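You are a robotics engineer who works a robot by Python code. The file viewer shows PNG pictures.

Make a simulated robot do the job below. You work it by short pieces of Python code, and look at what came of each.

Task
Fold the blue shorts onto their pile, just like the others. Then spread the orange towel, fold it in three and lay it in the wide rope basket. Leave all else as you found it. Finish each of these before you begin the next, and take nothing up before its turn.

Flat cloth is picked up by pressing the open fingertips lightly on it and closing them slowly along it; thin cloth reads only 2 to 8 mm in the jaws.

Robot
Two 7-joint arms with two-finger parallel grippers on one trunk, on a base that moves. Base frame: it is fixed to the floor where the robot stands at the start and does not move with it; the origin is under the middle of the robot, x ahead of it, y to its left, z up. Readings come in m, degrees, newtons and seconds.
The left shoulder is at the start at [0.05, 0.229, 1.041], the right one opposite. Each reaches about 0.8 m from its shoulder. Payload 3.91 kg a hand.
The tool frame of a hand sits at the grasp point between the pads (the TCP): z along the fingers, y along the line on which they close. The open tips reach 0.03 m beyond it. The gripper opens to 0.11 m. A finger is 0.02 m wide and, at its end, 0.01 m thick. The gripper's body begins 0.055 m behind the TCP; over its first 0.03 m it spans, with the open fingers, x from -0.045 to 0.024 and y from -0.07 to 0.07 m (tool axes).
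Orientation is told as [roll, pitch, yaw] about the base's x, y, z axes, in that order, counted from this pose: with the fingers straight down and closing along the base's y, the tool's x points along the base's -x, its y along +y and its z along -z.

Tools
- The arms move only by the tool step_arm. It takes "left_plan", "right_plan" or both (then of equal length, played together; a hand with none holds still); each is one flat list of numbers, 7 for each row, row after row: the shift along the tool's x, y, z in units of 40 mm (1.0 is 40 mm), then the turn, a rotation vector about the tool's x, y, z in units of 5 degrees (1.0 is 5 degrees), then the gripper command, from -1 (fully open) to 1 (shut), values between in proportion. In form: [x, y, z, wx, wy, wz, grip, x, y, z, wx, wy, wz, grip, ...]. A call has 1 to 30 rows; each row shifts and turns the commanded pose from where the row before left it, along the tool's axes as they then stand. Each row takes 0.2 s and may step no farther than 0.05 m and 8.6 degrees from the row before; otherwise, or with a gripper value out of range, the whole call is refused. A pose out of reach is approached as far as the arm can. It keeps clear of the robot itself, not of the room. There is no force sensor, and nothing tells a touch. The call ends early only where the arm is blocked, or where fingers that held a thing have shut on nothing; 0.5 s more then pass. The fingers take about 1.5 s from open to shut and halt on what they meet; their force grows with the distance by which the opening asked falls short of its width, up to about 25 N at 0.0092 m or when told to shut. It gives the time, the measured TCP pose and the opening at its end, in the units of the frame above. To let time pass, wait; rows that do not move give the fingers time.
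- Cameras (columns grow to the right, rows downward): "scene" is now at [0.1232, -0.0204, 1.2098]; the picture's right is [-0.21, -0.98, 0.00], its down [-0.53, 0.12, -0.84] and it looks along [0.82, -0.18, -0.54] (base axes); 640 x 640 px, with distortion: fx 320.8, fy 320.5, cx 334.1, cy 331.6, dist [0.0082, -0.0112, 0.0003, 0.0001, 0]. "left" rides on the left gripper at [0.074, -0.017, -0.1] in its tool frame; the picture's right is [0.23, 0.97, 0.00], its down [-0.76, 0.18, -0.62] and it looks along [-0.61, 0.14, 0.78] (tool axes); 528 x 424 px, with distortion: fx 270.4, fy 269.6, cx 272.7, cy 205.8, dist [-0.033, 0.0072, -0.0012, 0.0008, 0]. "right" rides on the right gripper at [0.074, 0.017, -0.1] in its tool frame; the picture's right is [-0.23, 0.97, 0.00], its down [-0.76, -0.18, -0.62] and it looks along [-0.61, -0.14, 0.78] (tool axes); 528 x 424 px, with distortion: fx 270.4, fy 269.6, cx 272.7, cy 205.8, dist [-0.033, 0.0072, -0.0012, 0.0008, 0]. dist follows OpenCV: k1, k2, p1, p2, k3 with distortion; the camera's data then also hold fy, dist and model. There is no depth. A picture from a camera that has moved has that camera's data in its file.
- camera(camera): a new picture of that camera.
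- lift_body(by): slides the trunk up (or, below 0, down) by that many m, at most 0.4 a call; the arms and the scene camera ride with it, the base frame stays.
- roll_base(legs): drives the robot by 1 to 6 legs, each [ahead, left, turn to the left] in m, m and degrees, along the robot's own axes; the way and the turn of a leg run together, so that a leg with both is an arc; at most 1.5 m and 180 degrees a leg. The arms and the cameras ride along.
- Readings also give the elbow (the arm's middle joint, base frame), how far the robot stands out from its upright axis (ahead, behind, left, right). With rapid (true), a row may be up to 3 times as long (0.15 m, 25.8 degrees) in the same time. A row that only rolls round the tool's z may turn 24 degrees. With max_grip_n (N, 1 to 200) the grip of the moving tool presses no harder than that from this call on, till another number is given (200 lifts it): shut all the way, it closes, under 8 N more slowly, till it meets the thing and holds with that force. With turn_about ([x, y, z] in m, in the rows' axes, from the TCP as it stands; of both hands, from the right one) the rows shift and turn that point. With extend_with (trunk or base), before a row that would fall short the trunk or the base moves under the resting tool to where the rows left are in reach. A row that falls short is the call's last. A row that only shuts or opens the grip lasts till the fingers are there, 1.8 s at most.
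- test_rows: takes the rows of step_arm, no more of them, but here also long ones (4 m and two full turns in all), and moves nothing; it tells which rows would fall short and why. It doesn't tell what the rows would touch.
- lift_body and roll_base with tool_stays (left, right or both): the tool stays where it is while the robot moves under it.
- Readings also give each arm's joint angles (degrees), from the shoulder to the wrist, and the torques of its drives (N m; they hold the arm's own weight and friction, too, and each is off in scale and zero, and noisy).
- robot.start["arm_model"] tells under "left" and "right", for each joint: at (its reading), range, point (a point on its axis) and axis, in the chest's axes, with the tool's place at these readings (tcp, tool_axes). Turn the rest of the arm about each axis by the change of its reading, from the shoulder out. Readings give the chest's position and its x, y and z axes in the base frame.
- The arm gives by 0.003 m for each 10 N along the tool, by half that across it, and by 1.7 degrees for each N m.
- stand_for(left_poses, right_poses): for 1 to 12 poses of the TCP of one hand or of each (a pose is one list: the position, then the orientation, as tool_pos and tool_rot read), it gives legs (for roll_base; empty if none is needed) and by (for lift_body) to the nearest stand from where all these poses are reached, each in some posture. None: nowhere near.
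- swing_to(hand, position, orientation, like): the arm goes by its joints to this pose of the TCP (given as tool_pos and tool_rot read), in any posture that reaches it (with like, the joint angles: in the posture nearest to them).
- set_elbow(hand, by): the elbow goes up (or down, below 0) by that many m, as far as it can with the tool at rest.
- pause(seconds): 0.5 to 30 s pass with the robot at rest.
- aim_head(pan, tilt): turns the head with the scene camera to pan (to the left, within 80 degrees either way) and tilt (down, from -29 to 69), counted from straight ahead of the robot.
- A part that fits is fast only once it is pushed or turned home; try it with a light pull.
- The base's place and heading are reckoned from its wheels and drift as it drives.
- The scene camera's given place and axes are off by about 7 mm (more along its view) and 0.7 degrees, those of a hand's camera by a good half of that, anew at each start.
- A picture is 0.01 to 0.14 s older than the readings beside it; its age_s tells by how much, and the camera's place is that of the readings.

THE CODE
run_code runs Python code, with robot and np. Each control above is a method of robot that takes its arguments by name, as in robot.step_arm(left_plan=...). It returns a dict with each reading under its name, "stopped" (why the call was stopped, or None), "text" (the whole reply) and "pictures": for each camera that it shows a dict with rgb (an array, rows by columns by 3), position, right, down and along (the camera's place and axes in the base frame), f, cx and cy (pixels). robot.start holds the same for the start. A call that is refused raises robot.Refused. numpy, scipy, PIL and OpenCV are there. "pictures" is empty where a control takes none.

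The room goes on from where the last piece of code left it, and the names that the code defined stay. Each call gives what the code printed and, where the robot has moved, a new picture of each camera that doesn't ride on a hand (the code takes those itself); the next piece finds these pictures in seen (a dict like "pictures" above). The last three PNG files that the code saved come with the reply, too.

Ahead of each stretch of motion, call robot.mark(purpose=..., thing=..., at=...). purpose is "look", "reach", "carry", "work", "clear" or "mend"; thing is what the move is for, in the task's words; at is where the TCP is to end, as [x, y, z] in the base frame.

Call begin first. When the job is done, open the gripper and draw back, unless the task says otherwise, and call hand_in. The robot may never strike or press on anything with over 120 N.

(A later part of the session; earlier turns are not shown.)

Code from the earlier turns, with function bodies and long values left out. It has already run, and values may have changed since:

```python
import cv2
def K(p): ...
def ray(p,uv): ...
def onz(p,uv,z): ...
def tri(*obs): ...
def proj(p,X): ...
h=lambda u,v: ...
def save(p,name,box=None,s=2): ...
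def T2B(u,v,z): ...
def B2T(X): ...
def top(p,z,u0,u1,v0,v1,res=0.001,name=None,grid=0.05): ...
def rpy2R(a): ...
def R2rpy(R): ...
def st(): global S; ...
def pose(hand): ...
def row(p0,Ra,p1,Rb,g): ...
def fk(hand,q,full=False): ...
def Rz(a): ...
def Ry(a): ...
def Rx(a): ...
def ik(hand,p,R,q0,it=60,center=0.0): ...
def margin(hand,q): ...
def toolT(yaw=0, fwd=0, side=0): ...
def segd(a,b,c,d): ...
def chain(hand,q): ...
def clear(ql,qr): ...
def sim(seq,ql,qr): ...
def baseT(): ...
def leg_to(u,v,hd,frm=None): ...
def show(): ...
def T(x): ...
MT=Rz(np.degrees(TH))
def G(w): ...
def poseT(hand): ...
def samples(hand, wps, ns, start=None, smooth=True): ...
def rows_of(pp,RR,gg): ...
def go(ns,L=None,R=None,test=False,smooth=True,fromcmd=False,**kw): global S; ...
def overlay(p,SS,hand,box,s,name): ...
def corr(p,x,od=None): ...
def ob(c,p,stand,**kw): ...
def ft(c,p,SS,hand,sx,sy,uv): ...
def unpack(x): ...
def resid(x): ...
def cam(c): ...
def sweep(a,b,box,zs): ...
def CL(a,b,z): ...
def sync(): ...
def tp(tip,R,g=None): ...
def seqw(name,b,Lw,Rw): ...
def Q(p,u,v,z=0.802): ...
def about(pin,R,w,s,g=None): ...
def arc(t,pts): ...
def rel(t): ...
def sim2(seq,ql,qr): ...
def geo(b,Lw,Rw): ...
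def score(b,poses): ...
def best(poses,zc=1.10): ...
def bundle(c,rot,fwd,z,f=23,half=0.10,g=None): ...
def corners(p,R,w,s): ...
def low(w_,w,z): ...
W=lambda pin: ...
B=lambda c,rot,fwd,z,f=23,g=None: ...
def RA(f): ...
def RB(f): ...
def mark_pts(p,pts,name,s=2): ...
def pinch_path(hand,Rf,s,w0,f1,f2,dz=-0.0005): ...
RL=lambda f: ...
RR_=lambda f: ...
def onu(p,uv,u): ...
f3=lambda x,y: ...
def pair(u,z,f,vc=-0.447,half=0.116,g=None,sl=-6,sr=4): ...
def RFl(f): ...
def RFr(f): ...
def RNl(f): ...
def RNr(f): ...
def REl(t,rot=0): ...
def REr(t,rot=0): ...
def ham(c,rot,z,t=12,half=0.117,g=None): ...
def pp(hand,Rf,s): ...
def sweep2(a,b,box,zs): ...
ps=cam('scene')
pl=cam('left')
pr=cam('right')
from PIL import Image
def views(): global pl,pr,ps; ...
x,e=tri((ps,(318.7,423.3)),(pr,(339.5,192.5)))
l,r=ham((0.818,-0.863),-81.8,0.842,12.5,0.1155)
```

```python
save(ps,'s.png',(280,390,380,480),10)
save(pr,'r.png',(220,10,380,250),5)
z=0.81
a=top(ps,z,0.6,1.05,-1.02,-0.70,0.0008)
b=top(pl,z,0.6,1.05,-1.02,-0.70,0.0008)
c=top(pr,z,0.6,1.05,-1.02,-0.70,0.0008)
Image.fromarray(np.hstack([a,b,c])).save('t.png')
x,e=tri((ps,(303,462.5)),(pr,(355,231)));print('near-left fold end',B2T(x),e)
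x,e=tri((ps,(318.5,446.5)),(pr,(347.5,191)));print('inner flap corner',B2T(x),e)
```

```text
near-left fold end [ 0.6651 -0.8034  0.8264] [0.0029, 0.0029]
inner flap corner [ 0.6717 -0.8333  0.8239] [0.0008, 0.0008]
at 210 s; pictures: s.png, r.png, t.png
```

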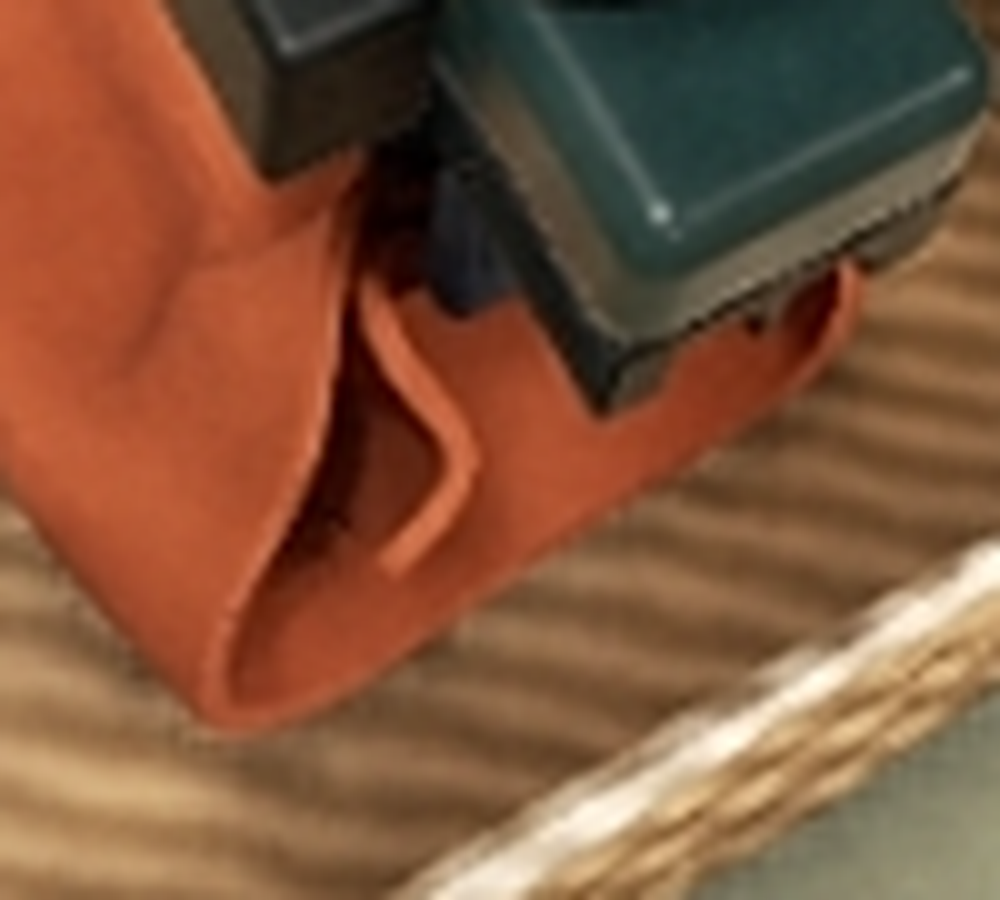

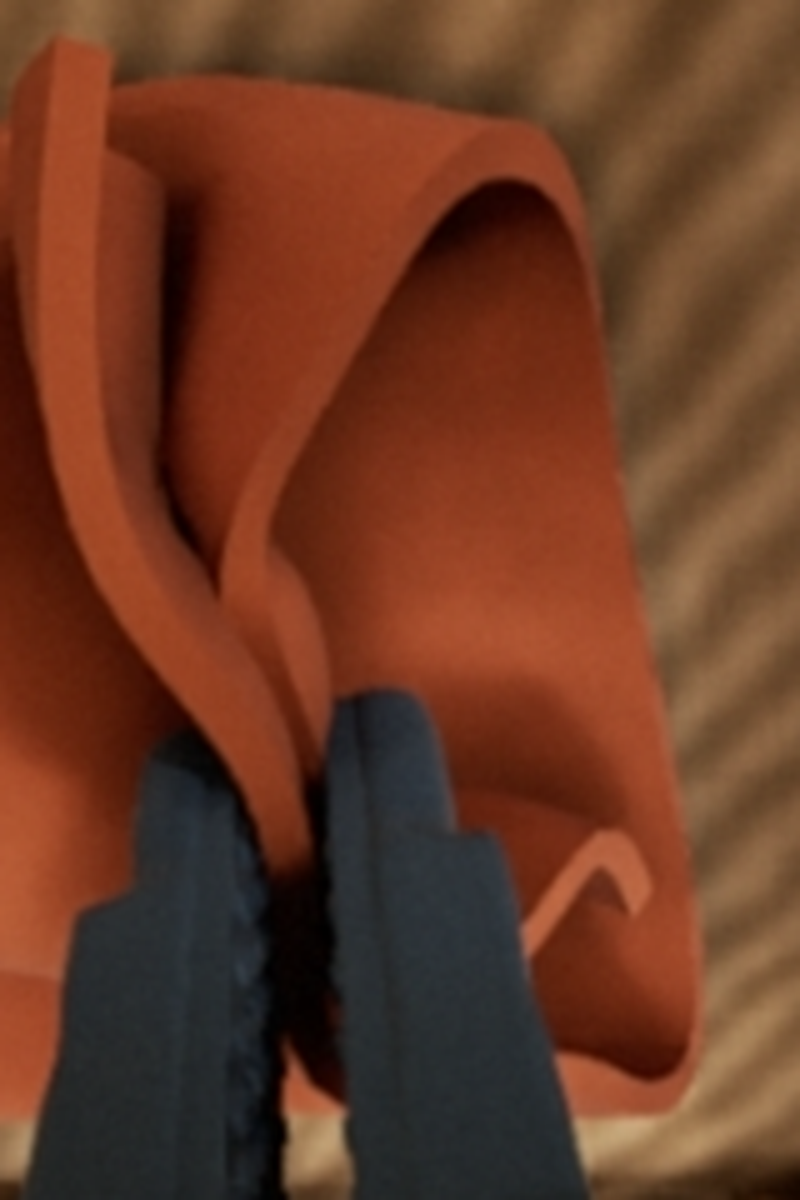

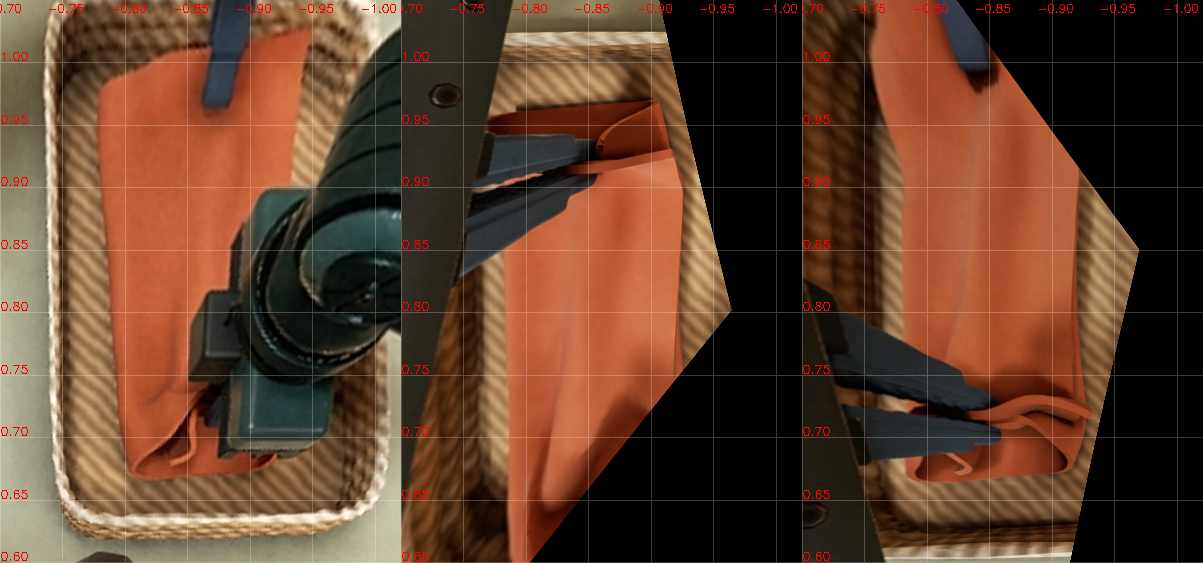

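```python
robot.mark(purpose='carry',thing='orange towel',at=list(T2B(0.69,-0.863,0.86)))
l,r=ham((0.818,-0.862),-82.0,0.831,21,0.119)
print(l[0],r[0])
ok=go([5],L=[l],R=[r],fromcmd=True)
show()
if ok:
    views()
```

```text
[ 0.9477 -0.8613  0.859 ] [ 0.6883 -0.8627  0.859 ]
stopped: None | t 211.3 | base [  0.3674  -0.6834 -29.1   ] chest z 1.0937 head [-2.0, 42.0]
left [ 0.9472 -0.8618  0.8593] rpyT [20.8  0.  90.3] w 0.0051 q [86.8, 0.0, -107.5, 14.9, -59.6, 97.7, -46.4] tq [18.87, 1.92, 1.9, -0.8, 0.12, -0.04, -0.04]
right [ 0.6885 -0.8622  0.8593] rpyT [-21.3  -0.2  90.3] w 0.007 q [106.5, 17.4, -117.0, 123.1, 68.1, -58.6, -6.0] tq [11.06, 1.28, 5.19, -0.04, -0.12, -0.02, -0.01]
at 211 s; pictures: scene, s.png, l.png, r.png
```

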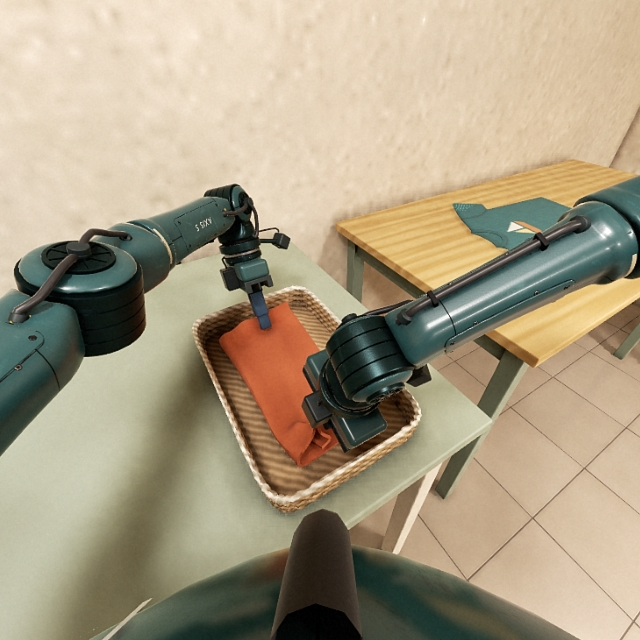

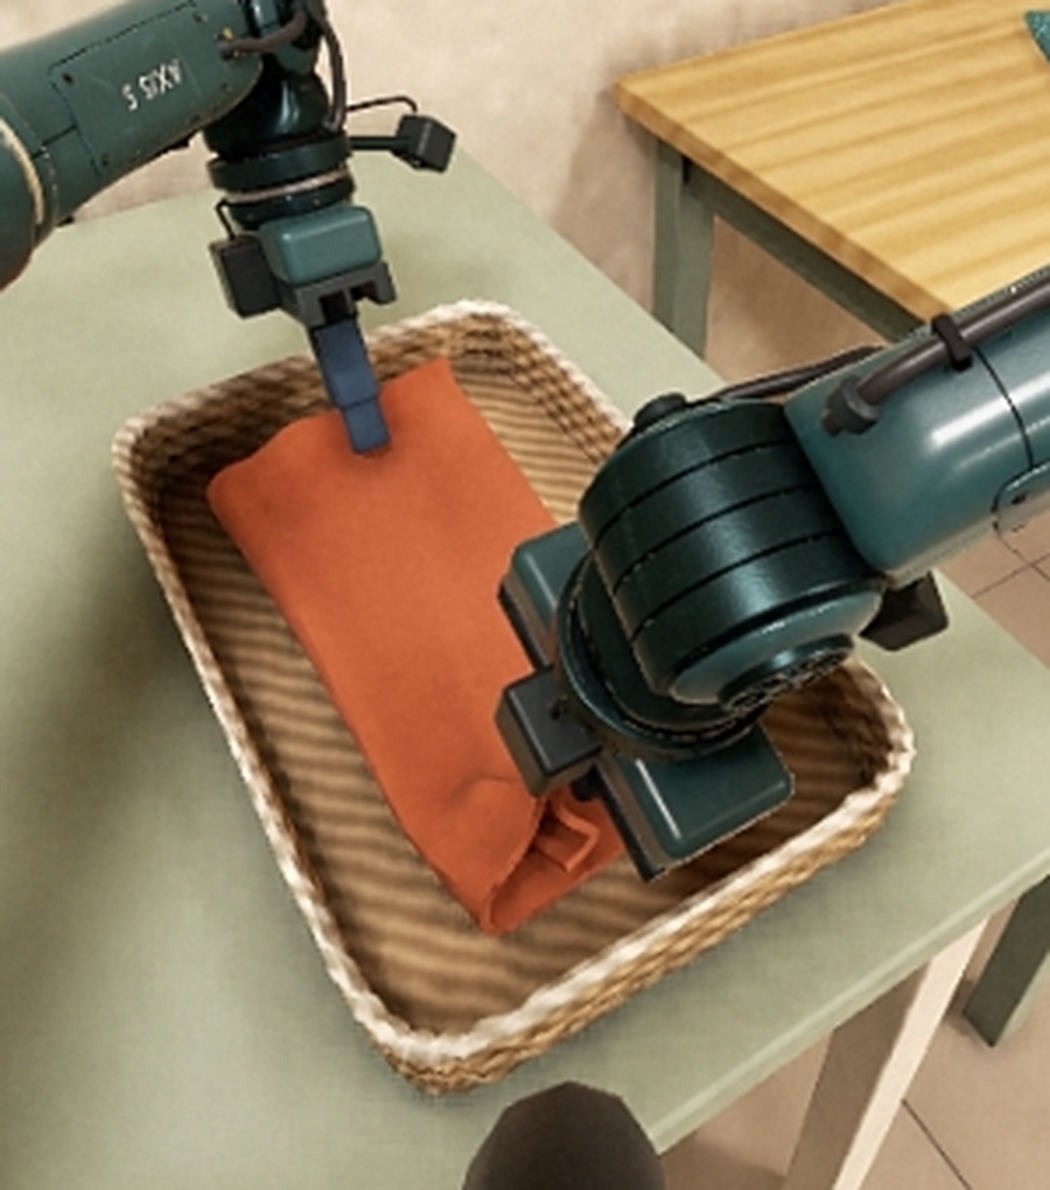

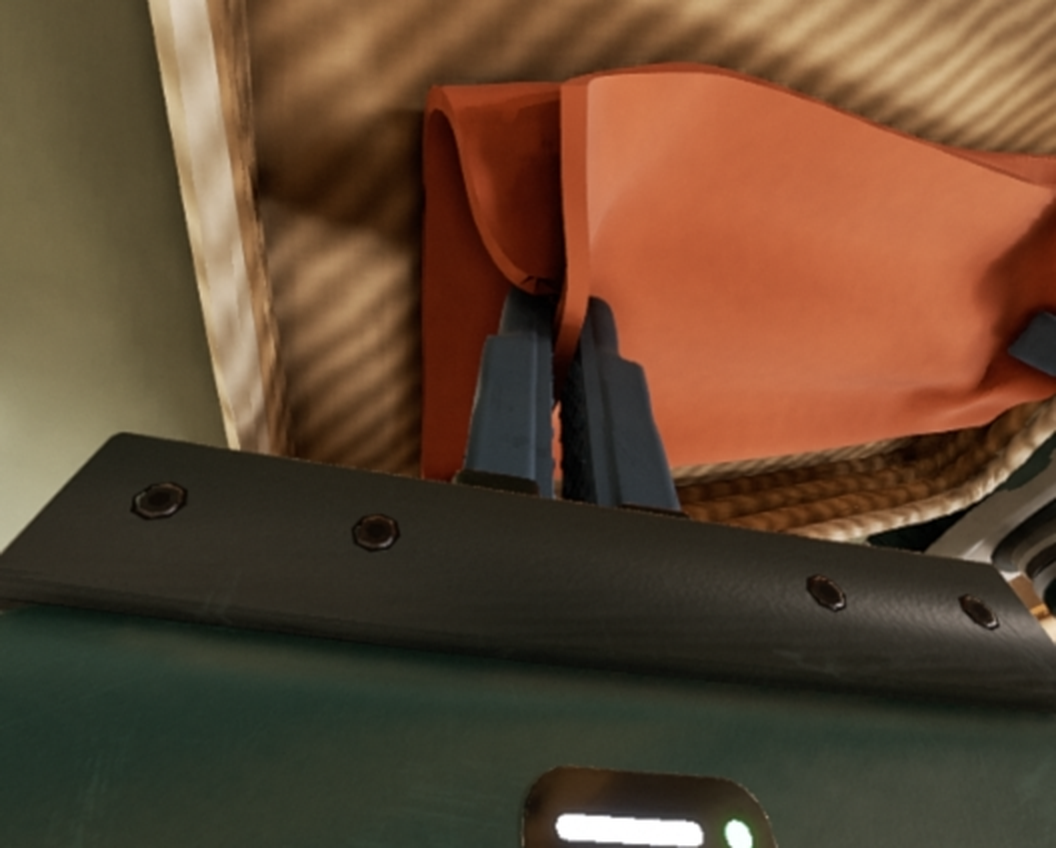

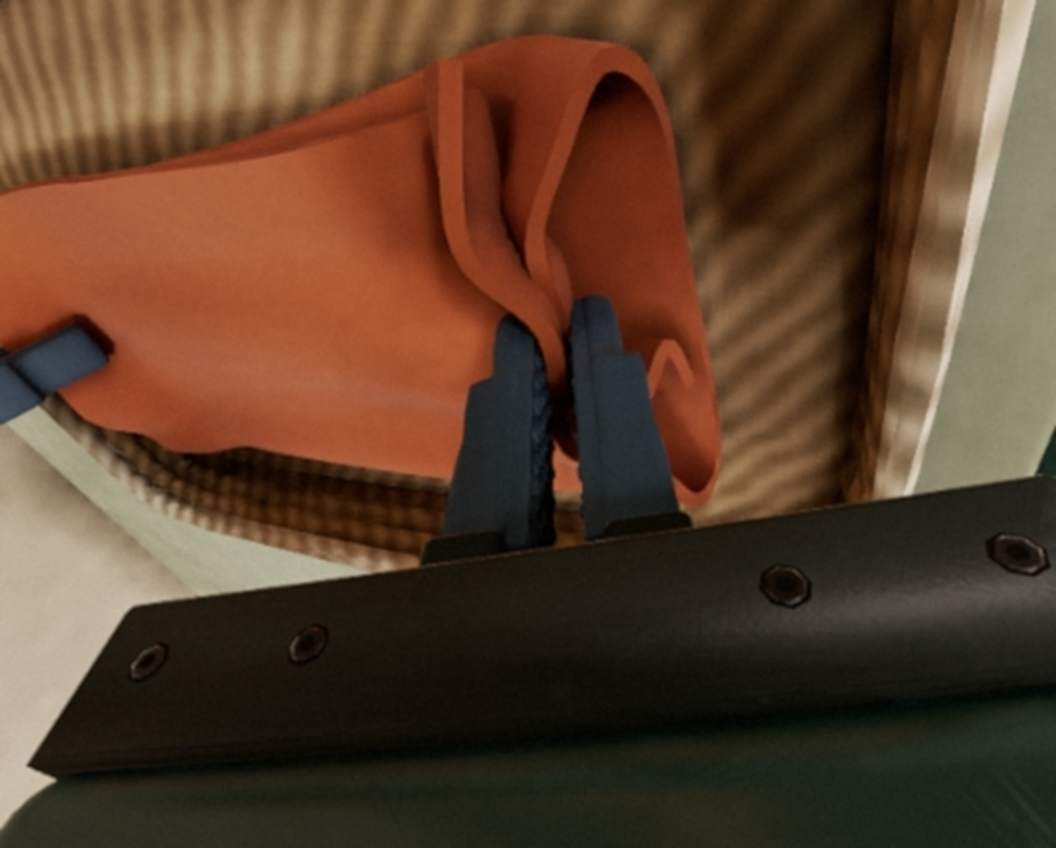

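```python
robot.mark(purpose='clear',thing='orange towel',at=list(T2B(0.668,-0.863,0.863)))
c=(0.818,-0.862)
l1,_=ham(c,-82,0.833,16,0.130,G(0.03)); _,r1=ham(c,-82,0.834,19,0.130,G(0.03))
l2,_=ham(c,-82,0.832,12,0.142,G(0.03)); _,r2=ham(c,-82,0.834,16,0.142,G(0.03))
ok=go([5,3],L=[l1,l2],R=[r1,r2],fromcmd=True)
show()
if ok: views()
```

```text
stopped: None | t 213.4 | base [  0.3674  -0.6834 -29.1   ] chest z 1.0937 head [-2.0, 42.0]
left [ 0.9657 -0.8618  0.8611] rpyT [11.9  0.2 90.2] w 0.0304 q [90.2, 5.9, -109.5, 28.8, -63.4, 88.5, -40.3] tq [18.54, 1.21, 2.32, -0.65, 0.2, 0.2, 0.01]
right [ 0.6678 -0.862   0.8638] rpyT [-15.9  -0.1  90.2] w 0.0304 q [107.6, 18.1, -115.9, 124.2, 75.8, -60.3, -9.4] tq [11.85, 0.39, 5.45, -0.92, -0.16, -0.07, -0.05]
at 213 s; pictures: scene, s.png, l.png, r.png
```

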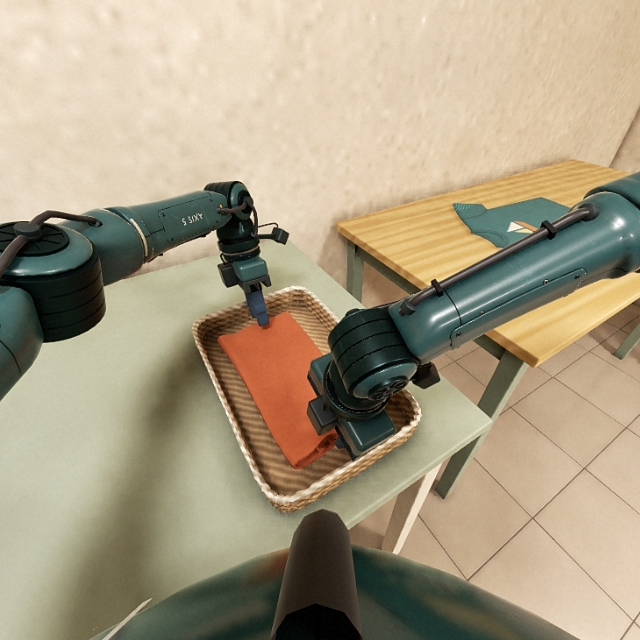

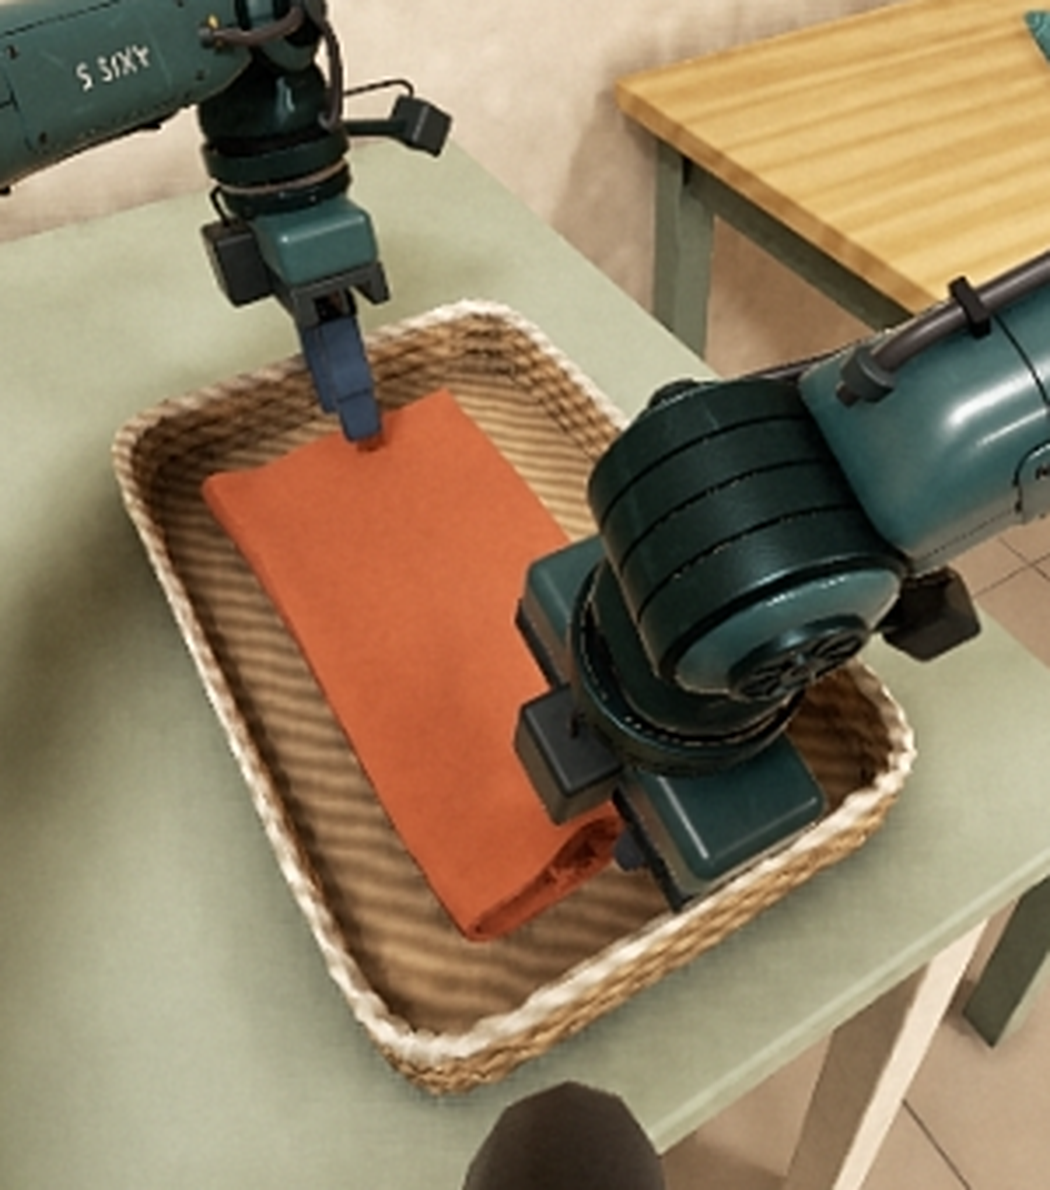

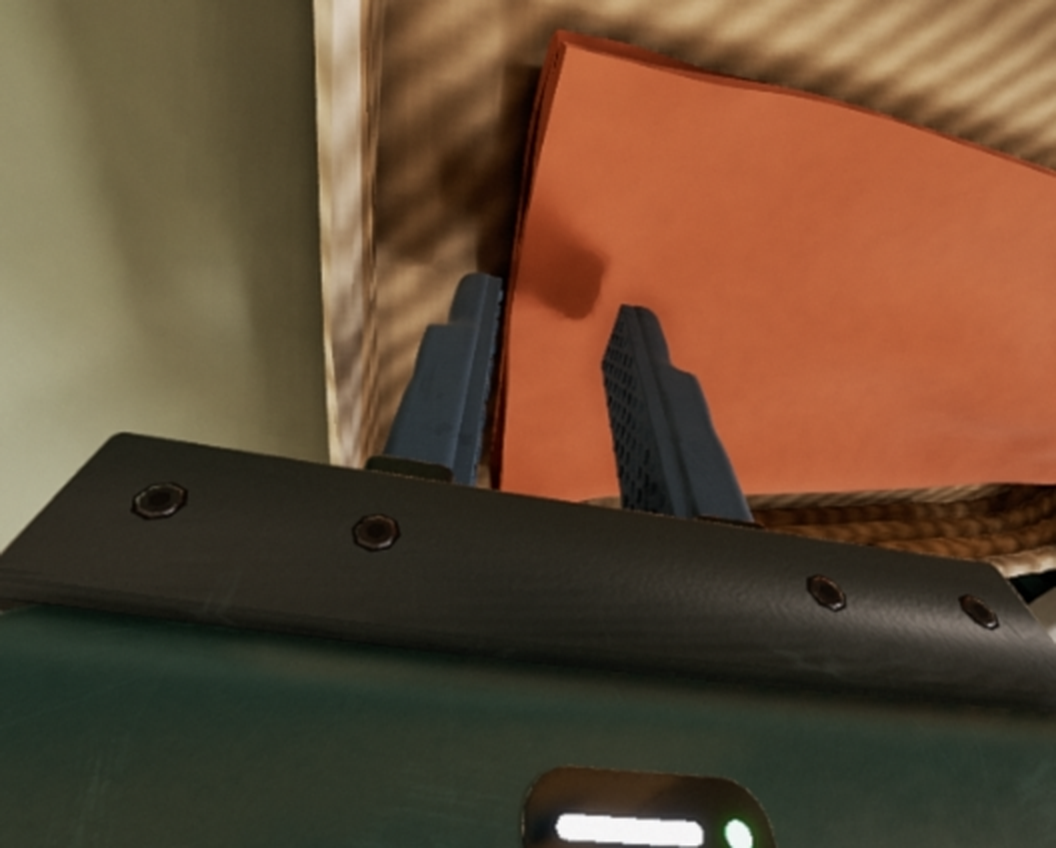

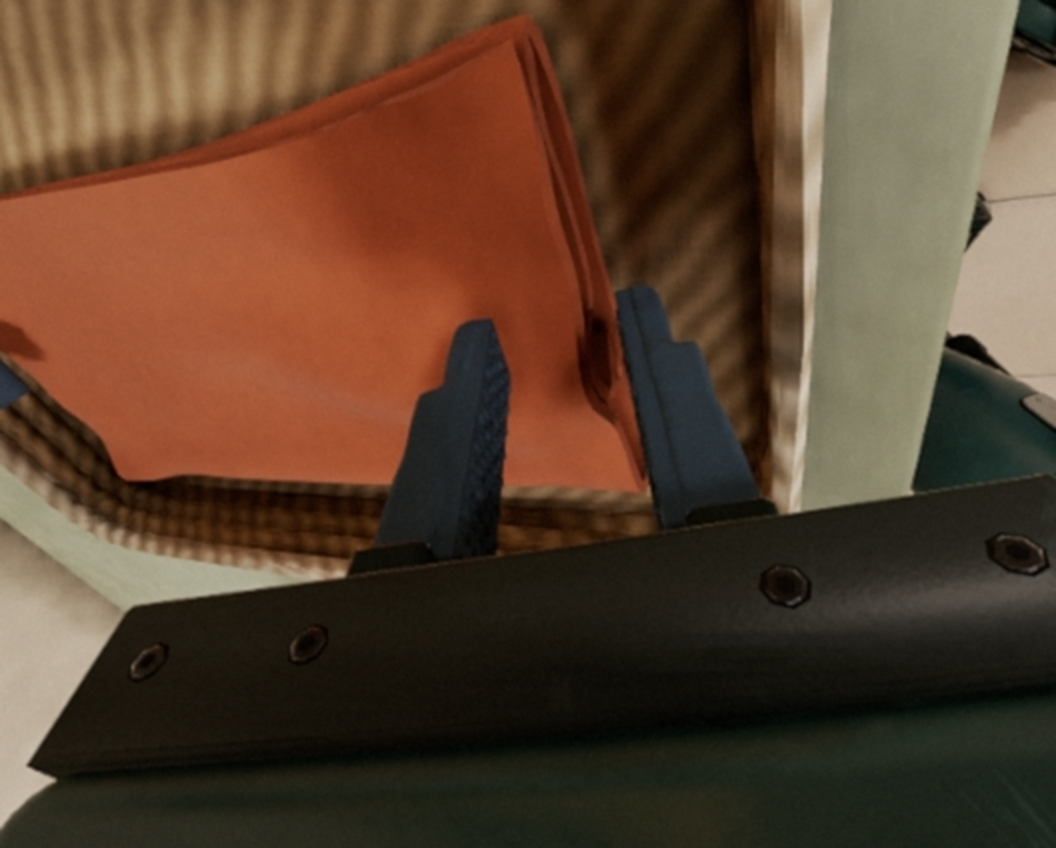

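```python
save(ps,'s.png',(285,415,355,480),14)
save(pr,'r.png',(250,110,350,260),8)
z=0.82
a=top(ps,z,0.6,1.05,-1.02,-0.70,0.0008)
b=top(pl,z,0.6,1.05,-1.02,-0.70,0.0008)
c=top(pr,z,0.6,1.05,-1.02,-0.70,0.0008)
Image.fromarray(np.hstack([a,b,c])).save('t.png')
```

```text
at 213 s; pictures: s.png, r.png, t.png
```

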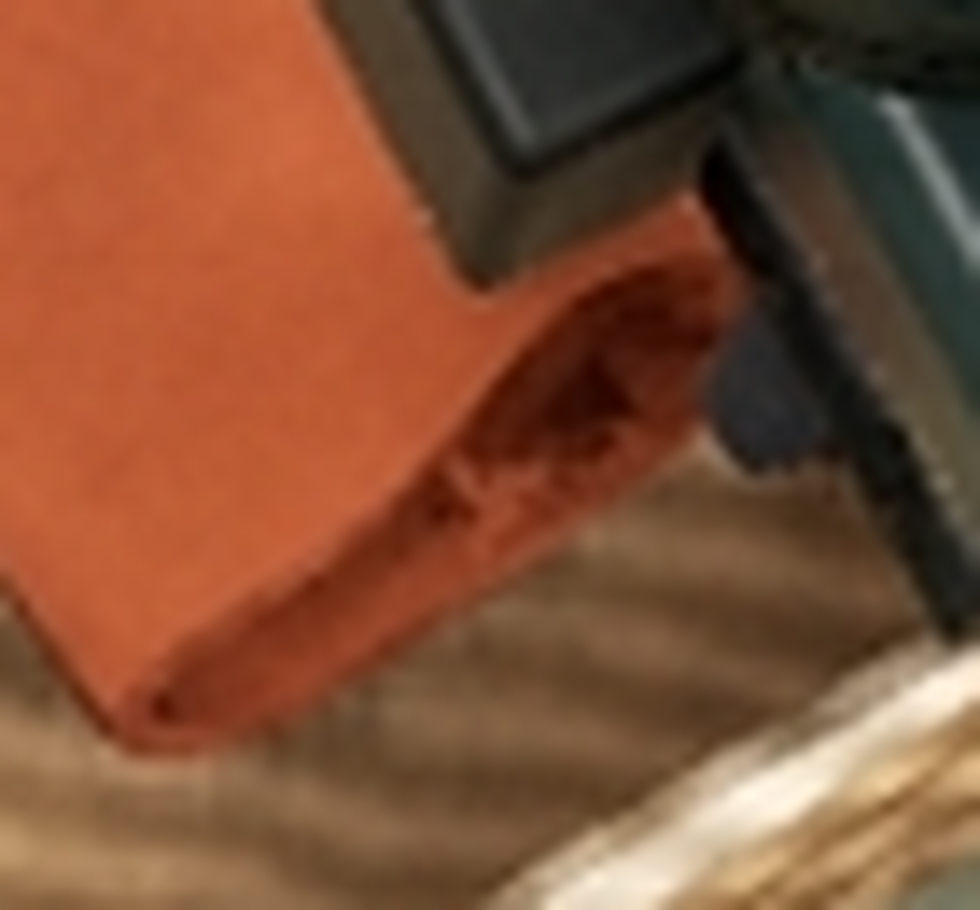

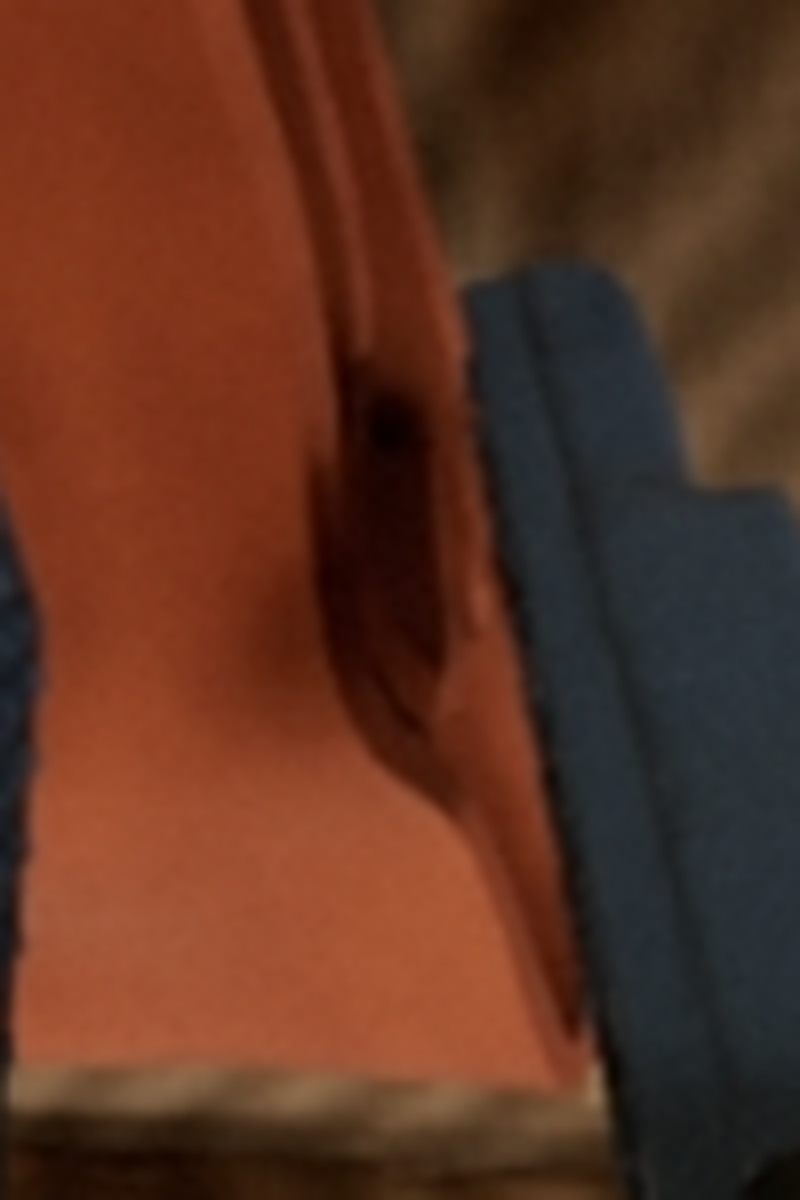

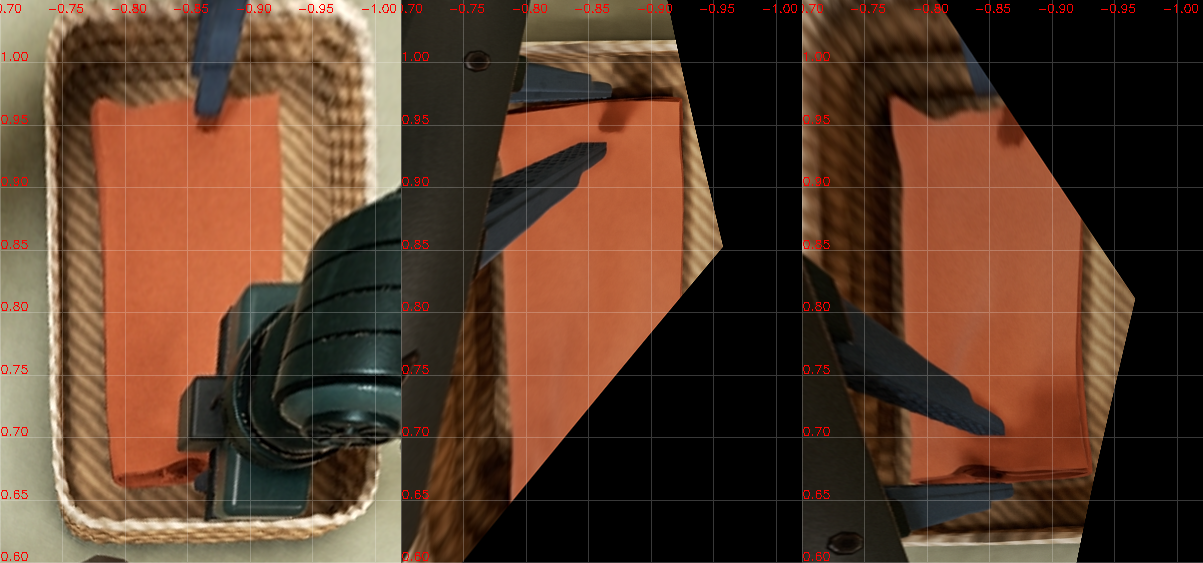

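```python
print([ (j['range']) for j in robot.start['arm_model']['right']['joints']] if 'joints' in robot.start['arm_model']['right'] else robot.start['arm_model']['right'].keys())
def fing(P,t,w,rot=-82.3):
    R=REr(t,rot); return (np.array(P,float)-0.03*R[:,2]-w/2*R[:,1],R,G(w))
for t in (30,38,45):
    a=fing((0.655,-0.845,0.87),t,0.07);b=fing((0.66,-0.845,0.825),t,0.07);c_=fing((0.69,-0.845,0.825),t,0.07);d=fing((0.69,-0.81,0.825),t,0.07)
    print(t,a[0]);go([5,3,3,3],R=[a,b,c_,d],fromcmd=True,test=True)
```

```text
dict_keys(['at', 'range', 'point', 'axis', 'slides', 'tcp', 'tool_axes'])
30 [ 0.6703 -0.845   0.9135]
right max step 0.02249624387417247 2.8006395824237673
TEST: every row is in reach
38 [ 0.6641 -0.845   0.9152]
right max step 0.02308034128893195 4.40040403377492
TEST: every row is in reach
45 [ 0.6585 -0.845   0.916 ]
right max step 0.023514244146947083 5.800303682983037
TEST: every row is in reach
at 213 s; pictures: scene
```

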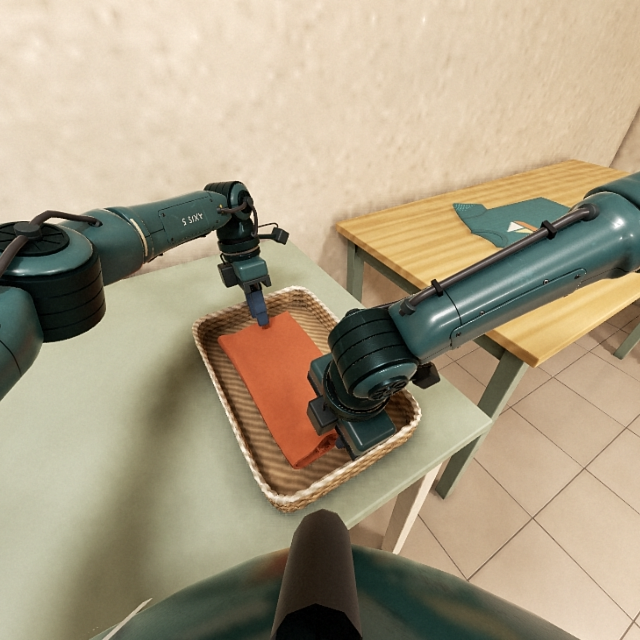

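```python
def avg(c,n=6):
    pp=[cam(c) for i in range(n)];p=dict(pp[0]);p['rgbf']=np.mean([q['rgb'].astype('f4') for q in pp],0);return p
def enh(p,box,s,name,ch=None):
    a=p['rgbf'][box[1]:box[3],box[0]:box[2]]
    g=a[...,0]*0.7+a[...,1]*0.3 if ch is None else a[...,ch]
    g=cv2.resize(g,None,fx=s,fy=s,interpolation=cv2.INTER_CUBIC)
    lo,hi=np.percentile(g,[0.3,99.7]);g=np.clip((g-lo)/(hi-lo),0,1)**0.8
    Image.fromarray((g*255).astype('u1')).save(name)
pr0=avg('right');ps0=avg('scene');pl0=avg('left')
enh(pr0,(270,130,335,250),9,'r.png');enh(ps0,(290,425,345,475),18,'s.png');enh(pl0,(230,0,528,260),3.5,'l.png')
```

```text
at 213 s; pictures: r.png, s.png, l.png
```

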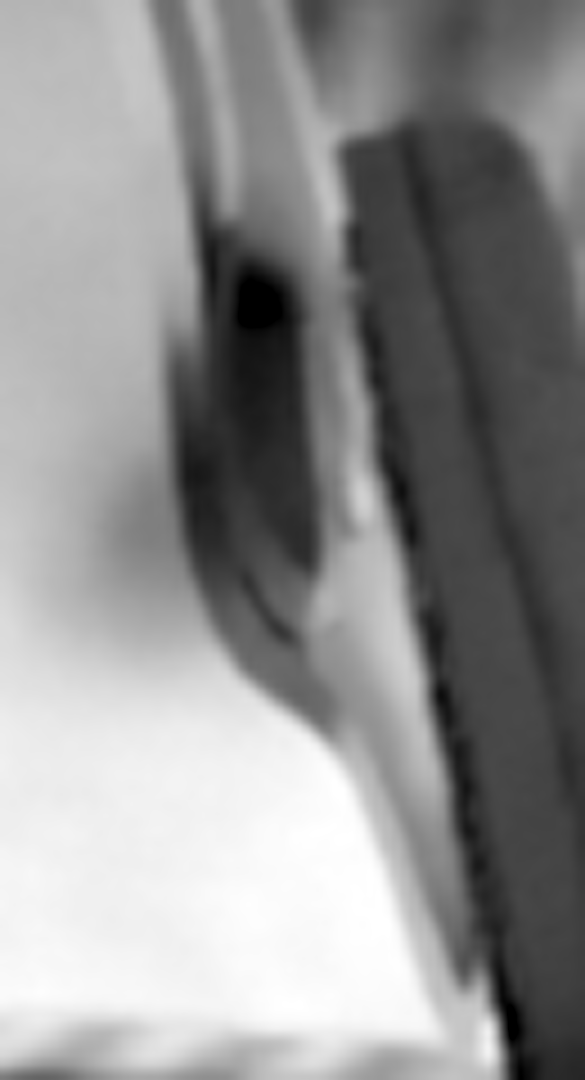

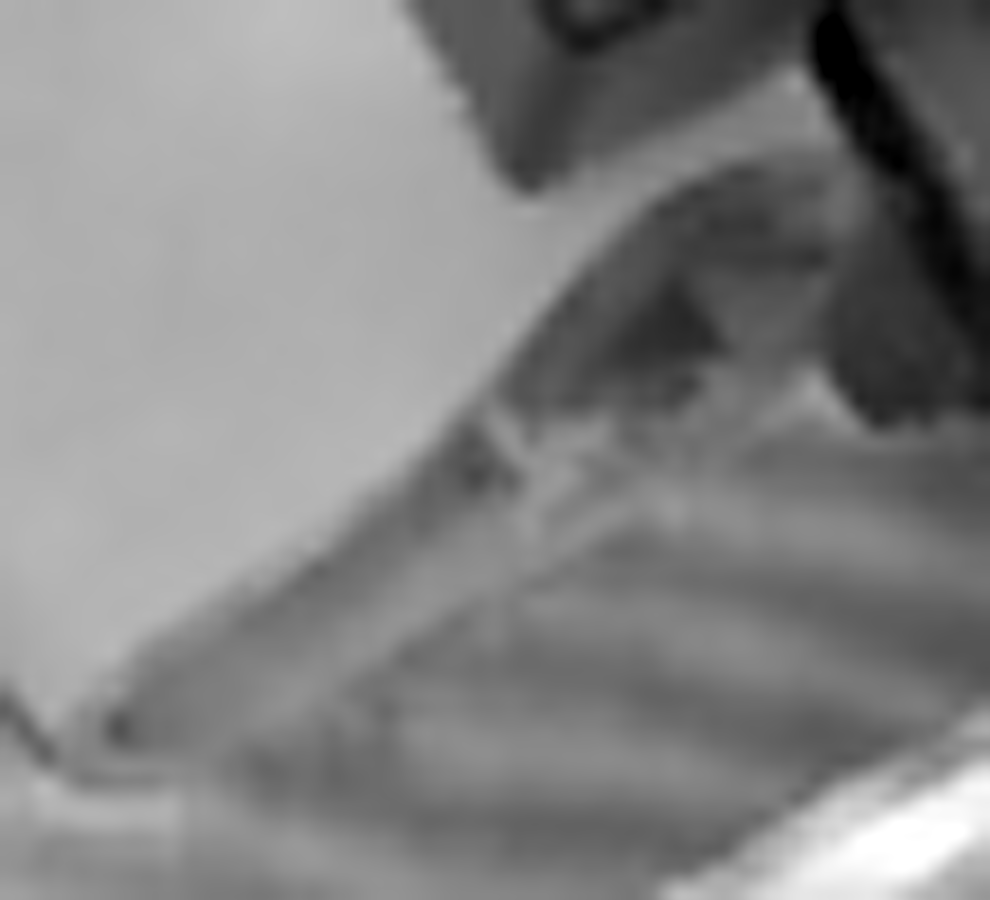

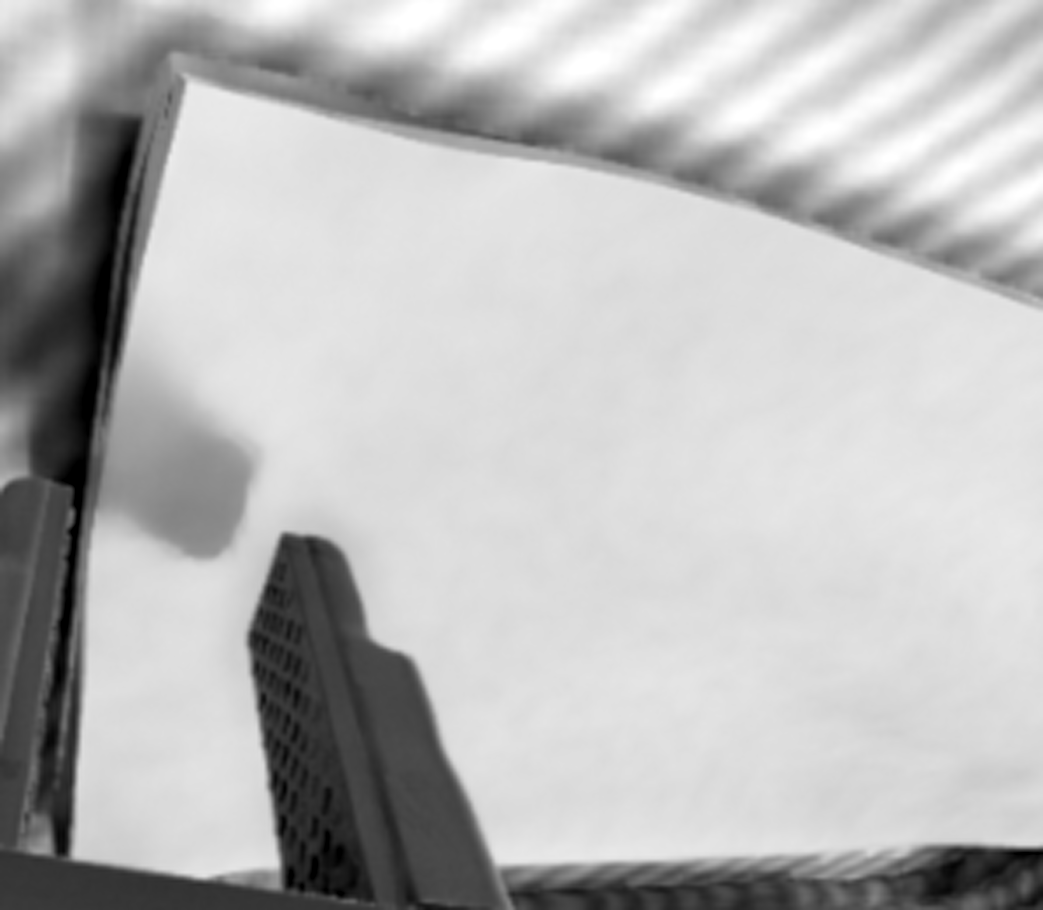

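```python
rr=lambda x,y:(270+(x+.5)/9-.5,130+(y+.5)/9-.5)
ss=lambda x,y:(290+(x+.5)/18-.5,425+(y+.5)/18-.5)
for nm,a,b in (('left fold hole',(122,730),(465,975)),('pleat bend',(520,460),(312,620)),('tip',(545,520),(352,530)),('dark',(680,320),(262,300))):
    x,e=tri((ps0,ss(*a)),(pr0,rr(*b)));print(nm,B2T(x),e)
# far right corner: scene + left
x,e=tri((ps0,(160+444/3.5-.36,200+390/3.5-.36)),(pl0,(230+182/3.5-.36,76/3.5-.36)));print('far right top corner',B2T(x),e)
x,e=tri((ps0,(160+203/3.5-.36,200+482/3.5-.36)),(pr0,h(122,476)));print('far left corner',B2T(x),e)
# floor height by texture match left/right/scene
def ncc(a,b):
    a=a.astype('f4').mean(2);b=b.astype('f4').mean(2)
    a=a-cv2.GaussianBlur(a,(0,0),6);b=b-cv2.GaussianBlur(b,(0,0),6)
    return float((a*b).sum()/np.sqrt((a*a).sum()*(b*b).sum()))
for nm,pa,pb,box in (('L-R',pl0,pr0,(0.835,0.865,-0.948,-0.93)),('S-L',ps0,pl0,(0.85,0.91,-0.94,-0.928)),('S-R',ps0,pr0,(0.642,0.66,-0.86,-0.80))):
    print(nm,[(round(z,3),round(ncc(top(pa,z,*box,0.0005,grid=0),top(pb,z,*box,0.0005,grid=0)),2)) for z in np.arange(0.798,0.825,0.002)])
R_=poseT('right');print('outer finger corners',corners(R_[0],R_[1],0.0304,1))
mark_pts(pr0,list(corners(R_[0],R_[1],0.0304,1))+list(corners(R_[0],R_[1],0.0304,-1)),'r.png')
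```

```text
left fold hole [ 0.6651 -0.7958  0.8214] [0.0011, 0.0011]
pleat bend [ 0.6705 -0.8312  0.8203] [0.0003, 0.0003]
tip [ 0.6691 -0.8324  0.8116] [0.0001, 0.0001]
dark [ 0.6756 -0.8502  0.8106] [0.0027, 0.0027]
far right top corner [ 0.9703 -0.9213  0.8224] [0.0012, 0.0012]
far left corner [ 0.9668 -0.7753  0.8213] [0.0001, 0.0001]
L-R [(np.float64(0.798), 0.91), (np.float64(0.8), 0.31), (np.float64(0.802), -0.27), (np.float64(0.804), 0.76), (np.float64(0.806), 0.41), (np.float64(0.808), -0.13), (np.float64(0.81), 0.66), (np.float64(0.812), 0.0), (np.float64(0.814), 0.03), (np.float64(0.816), 0.56), (np.float64(0.818), -0.1), (np.float64(0.82), 0.19), (np.float64(0.822), 0.11), (np.float64(0.824), -0.08)]
S-L [(np.float64(0.798), -0.26), (np.float64(0.8), 0.14), (np.float64(0.802), 0.62), (np.float64(0.804), 0.15), (np.float64(0.806), 0.1), (np.float64(0.808), 0.76), (np.float64(0.81), 0.37), (np.float64(0.812), -0.24), (np.float64(0.814), 0.44), (np.float64(0.816), 0.25), (np.float64(0.818), -0.63), (np.float64(0.82), 0.25), (np.float64(0.822), 0.22), (np.float64(0.824), -0.61)]
S-R [(np.float64(0.798), -0.02), (np.float64(0.8), 0.05), (np.float64(0.802), 0.14), (np.float64(0.804), 0.2), (np.float64(0.806), 0.08), (np.float64(0.808), -0.09), (np.float64(0.81), -0.15), (np.float64(0.812), -0.12), (np.float64(0.814), -0.03), (np.float64(0.816), 0.04), (np.float64(0.818), 0.05), (np.float64(0.82), 0.02), (np.float64(0.822), -0.01), (np.float64(0.824), -0.04)]
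outer finger corners [[ 0.6614 -0.852   0.8308]
 [ 0.6518 -0.852   0.8281]
 [ 0.6615 -0.872   0.8308]
 [ 0.6519 -0.872   0.828 ]]
at 213 s; pictures: r.png
```

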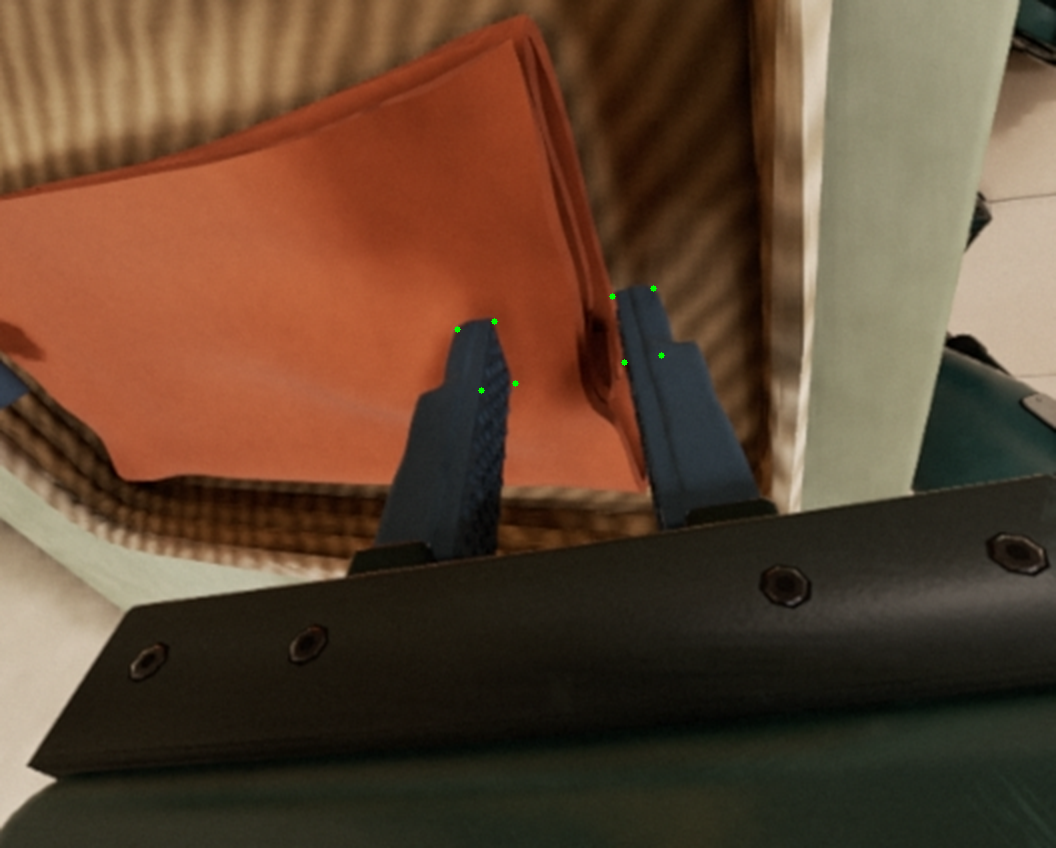

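```python
def front(p,u,v0,v1,z0,z1,res=0.0002,key='rgb'):
    vs=np.arange(v1,v0,-res);zs=np.arange(z1,z0,-res);ZZ,VV=np.meshgrid(zs,vs,indexing='ij')
    X=np.stack([np.full_like(ZZ,u),VV,ZZ],-1).reshape(-1,3)@MT.T
    uv=np.array(proj(p,X)).reshape(ZZ.shape+(2,)).astype('f4')
    im=cv2.remap(p[key].astype('f4'),uv[...,0],uv[...,1],cv2.INTER_CUBIC)
    im=(np.clip(im/200,0,1)**0.7*255).astype('u1').copy()
    for g in np.arange(np.ceil(z0/0.01)*0.01,z1,0.01):
        y=int(round((z1-g)/res));cv2.line(im,(0,y),(20,y),(255,255,255),1);cv2.putText(im,f'{g:.2f}',(22,y+4),0,0.4,(255,255,255),1)
        for gv in np.arange(np.ceil(v0/0.01)*0.01,v1,0.01): cv2.circle(im,(int(round((v1-gv)/res)),y),1,(0,255,255),-1)
    for g in np.arange(np.ceil(v0/0.02)*0.02,v1,0.02):
        x=int(round((v1-g)/res));cv2.putText(im,f'{g:.2f}',(x-18,12),0,0.4,(255,255,255),1)
    return im
rows=[np.hstack([front(p,u,-0.89,-0.78,0.795,0.855,key='rgbf') for p in (ps0,pr0)]) for u in (0.668,0.671,0.674)]
Image.fromarray(np.vstack(rows)).save('t.png')
```

```text
at 213 s; pictures: t.png
```

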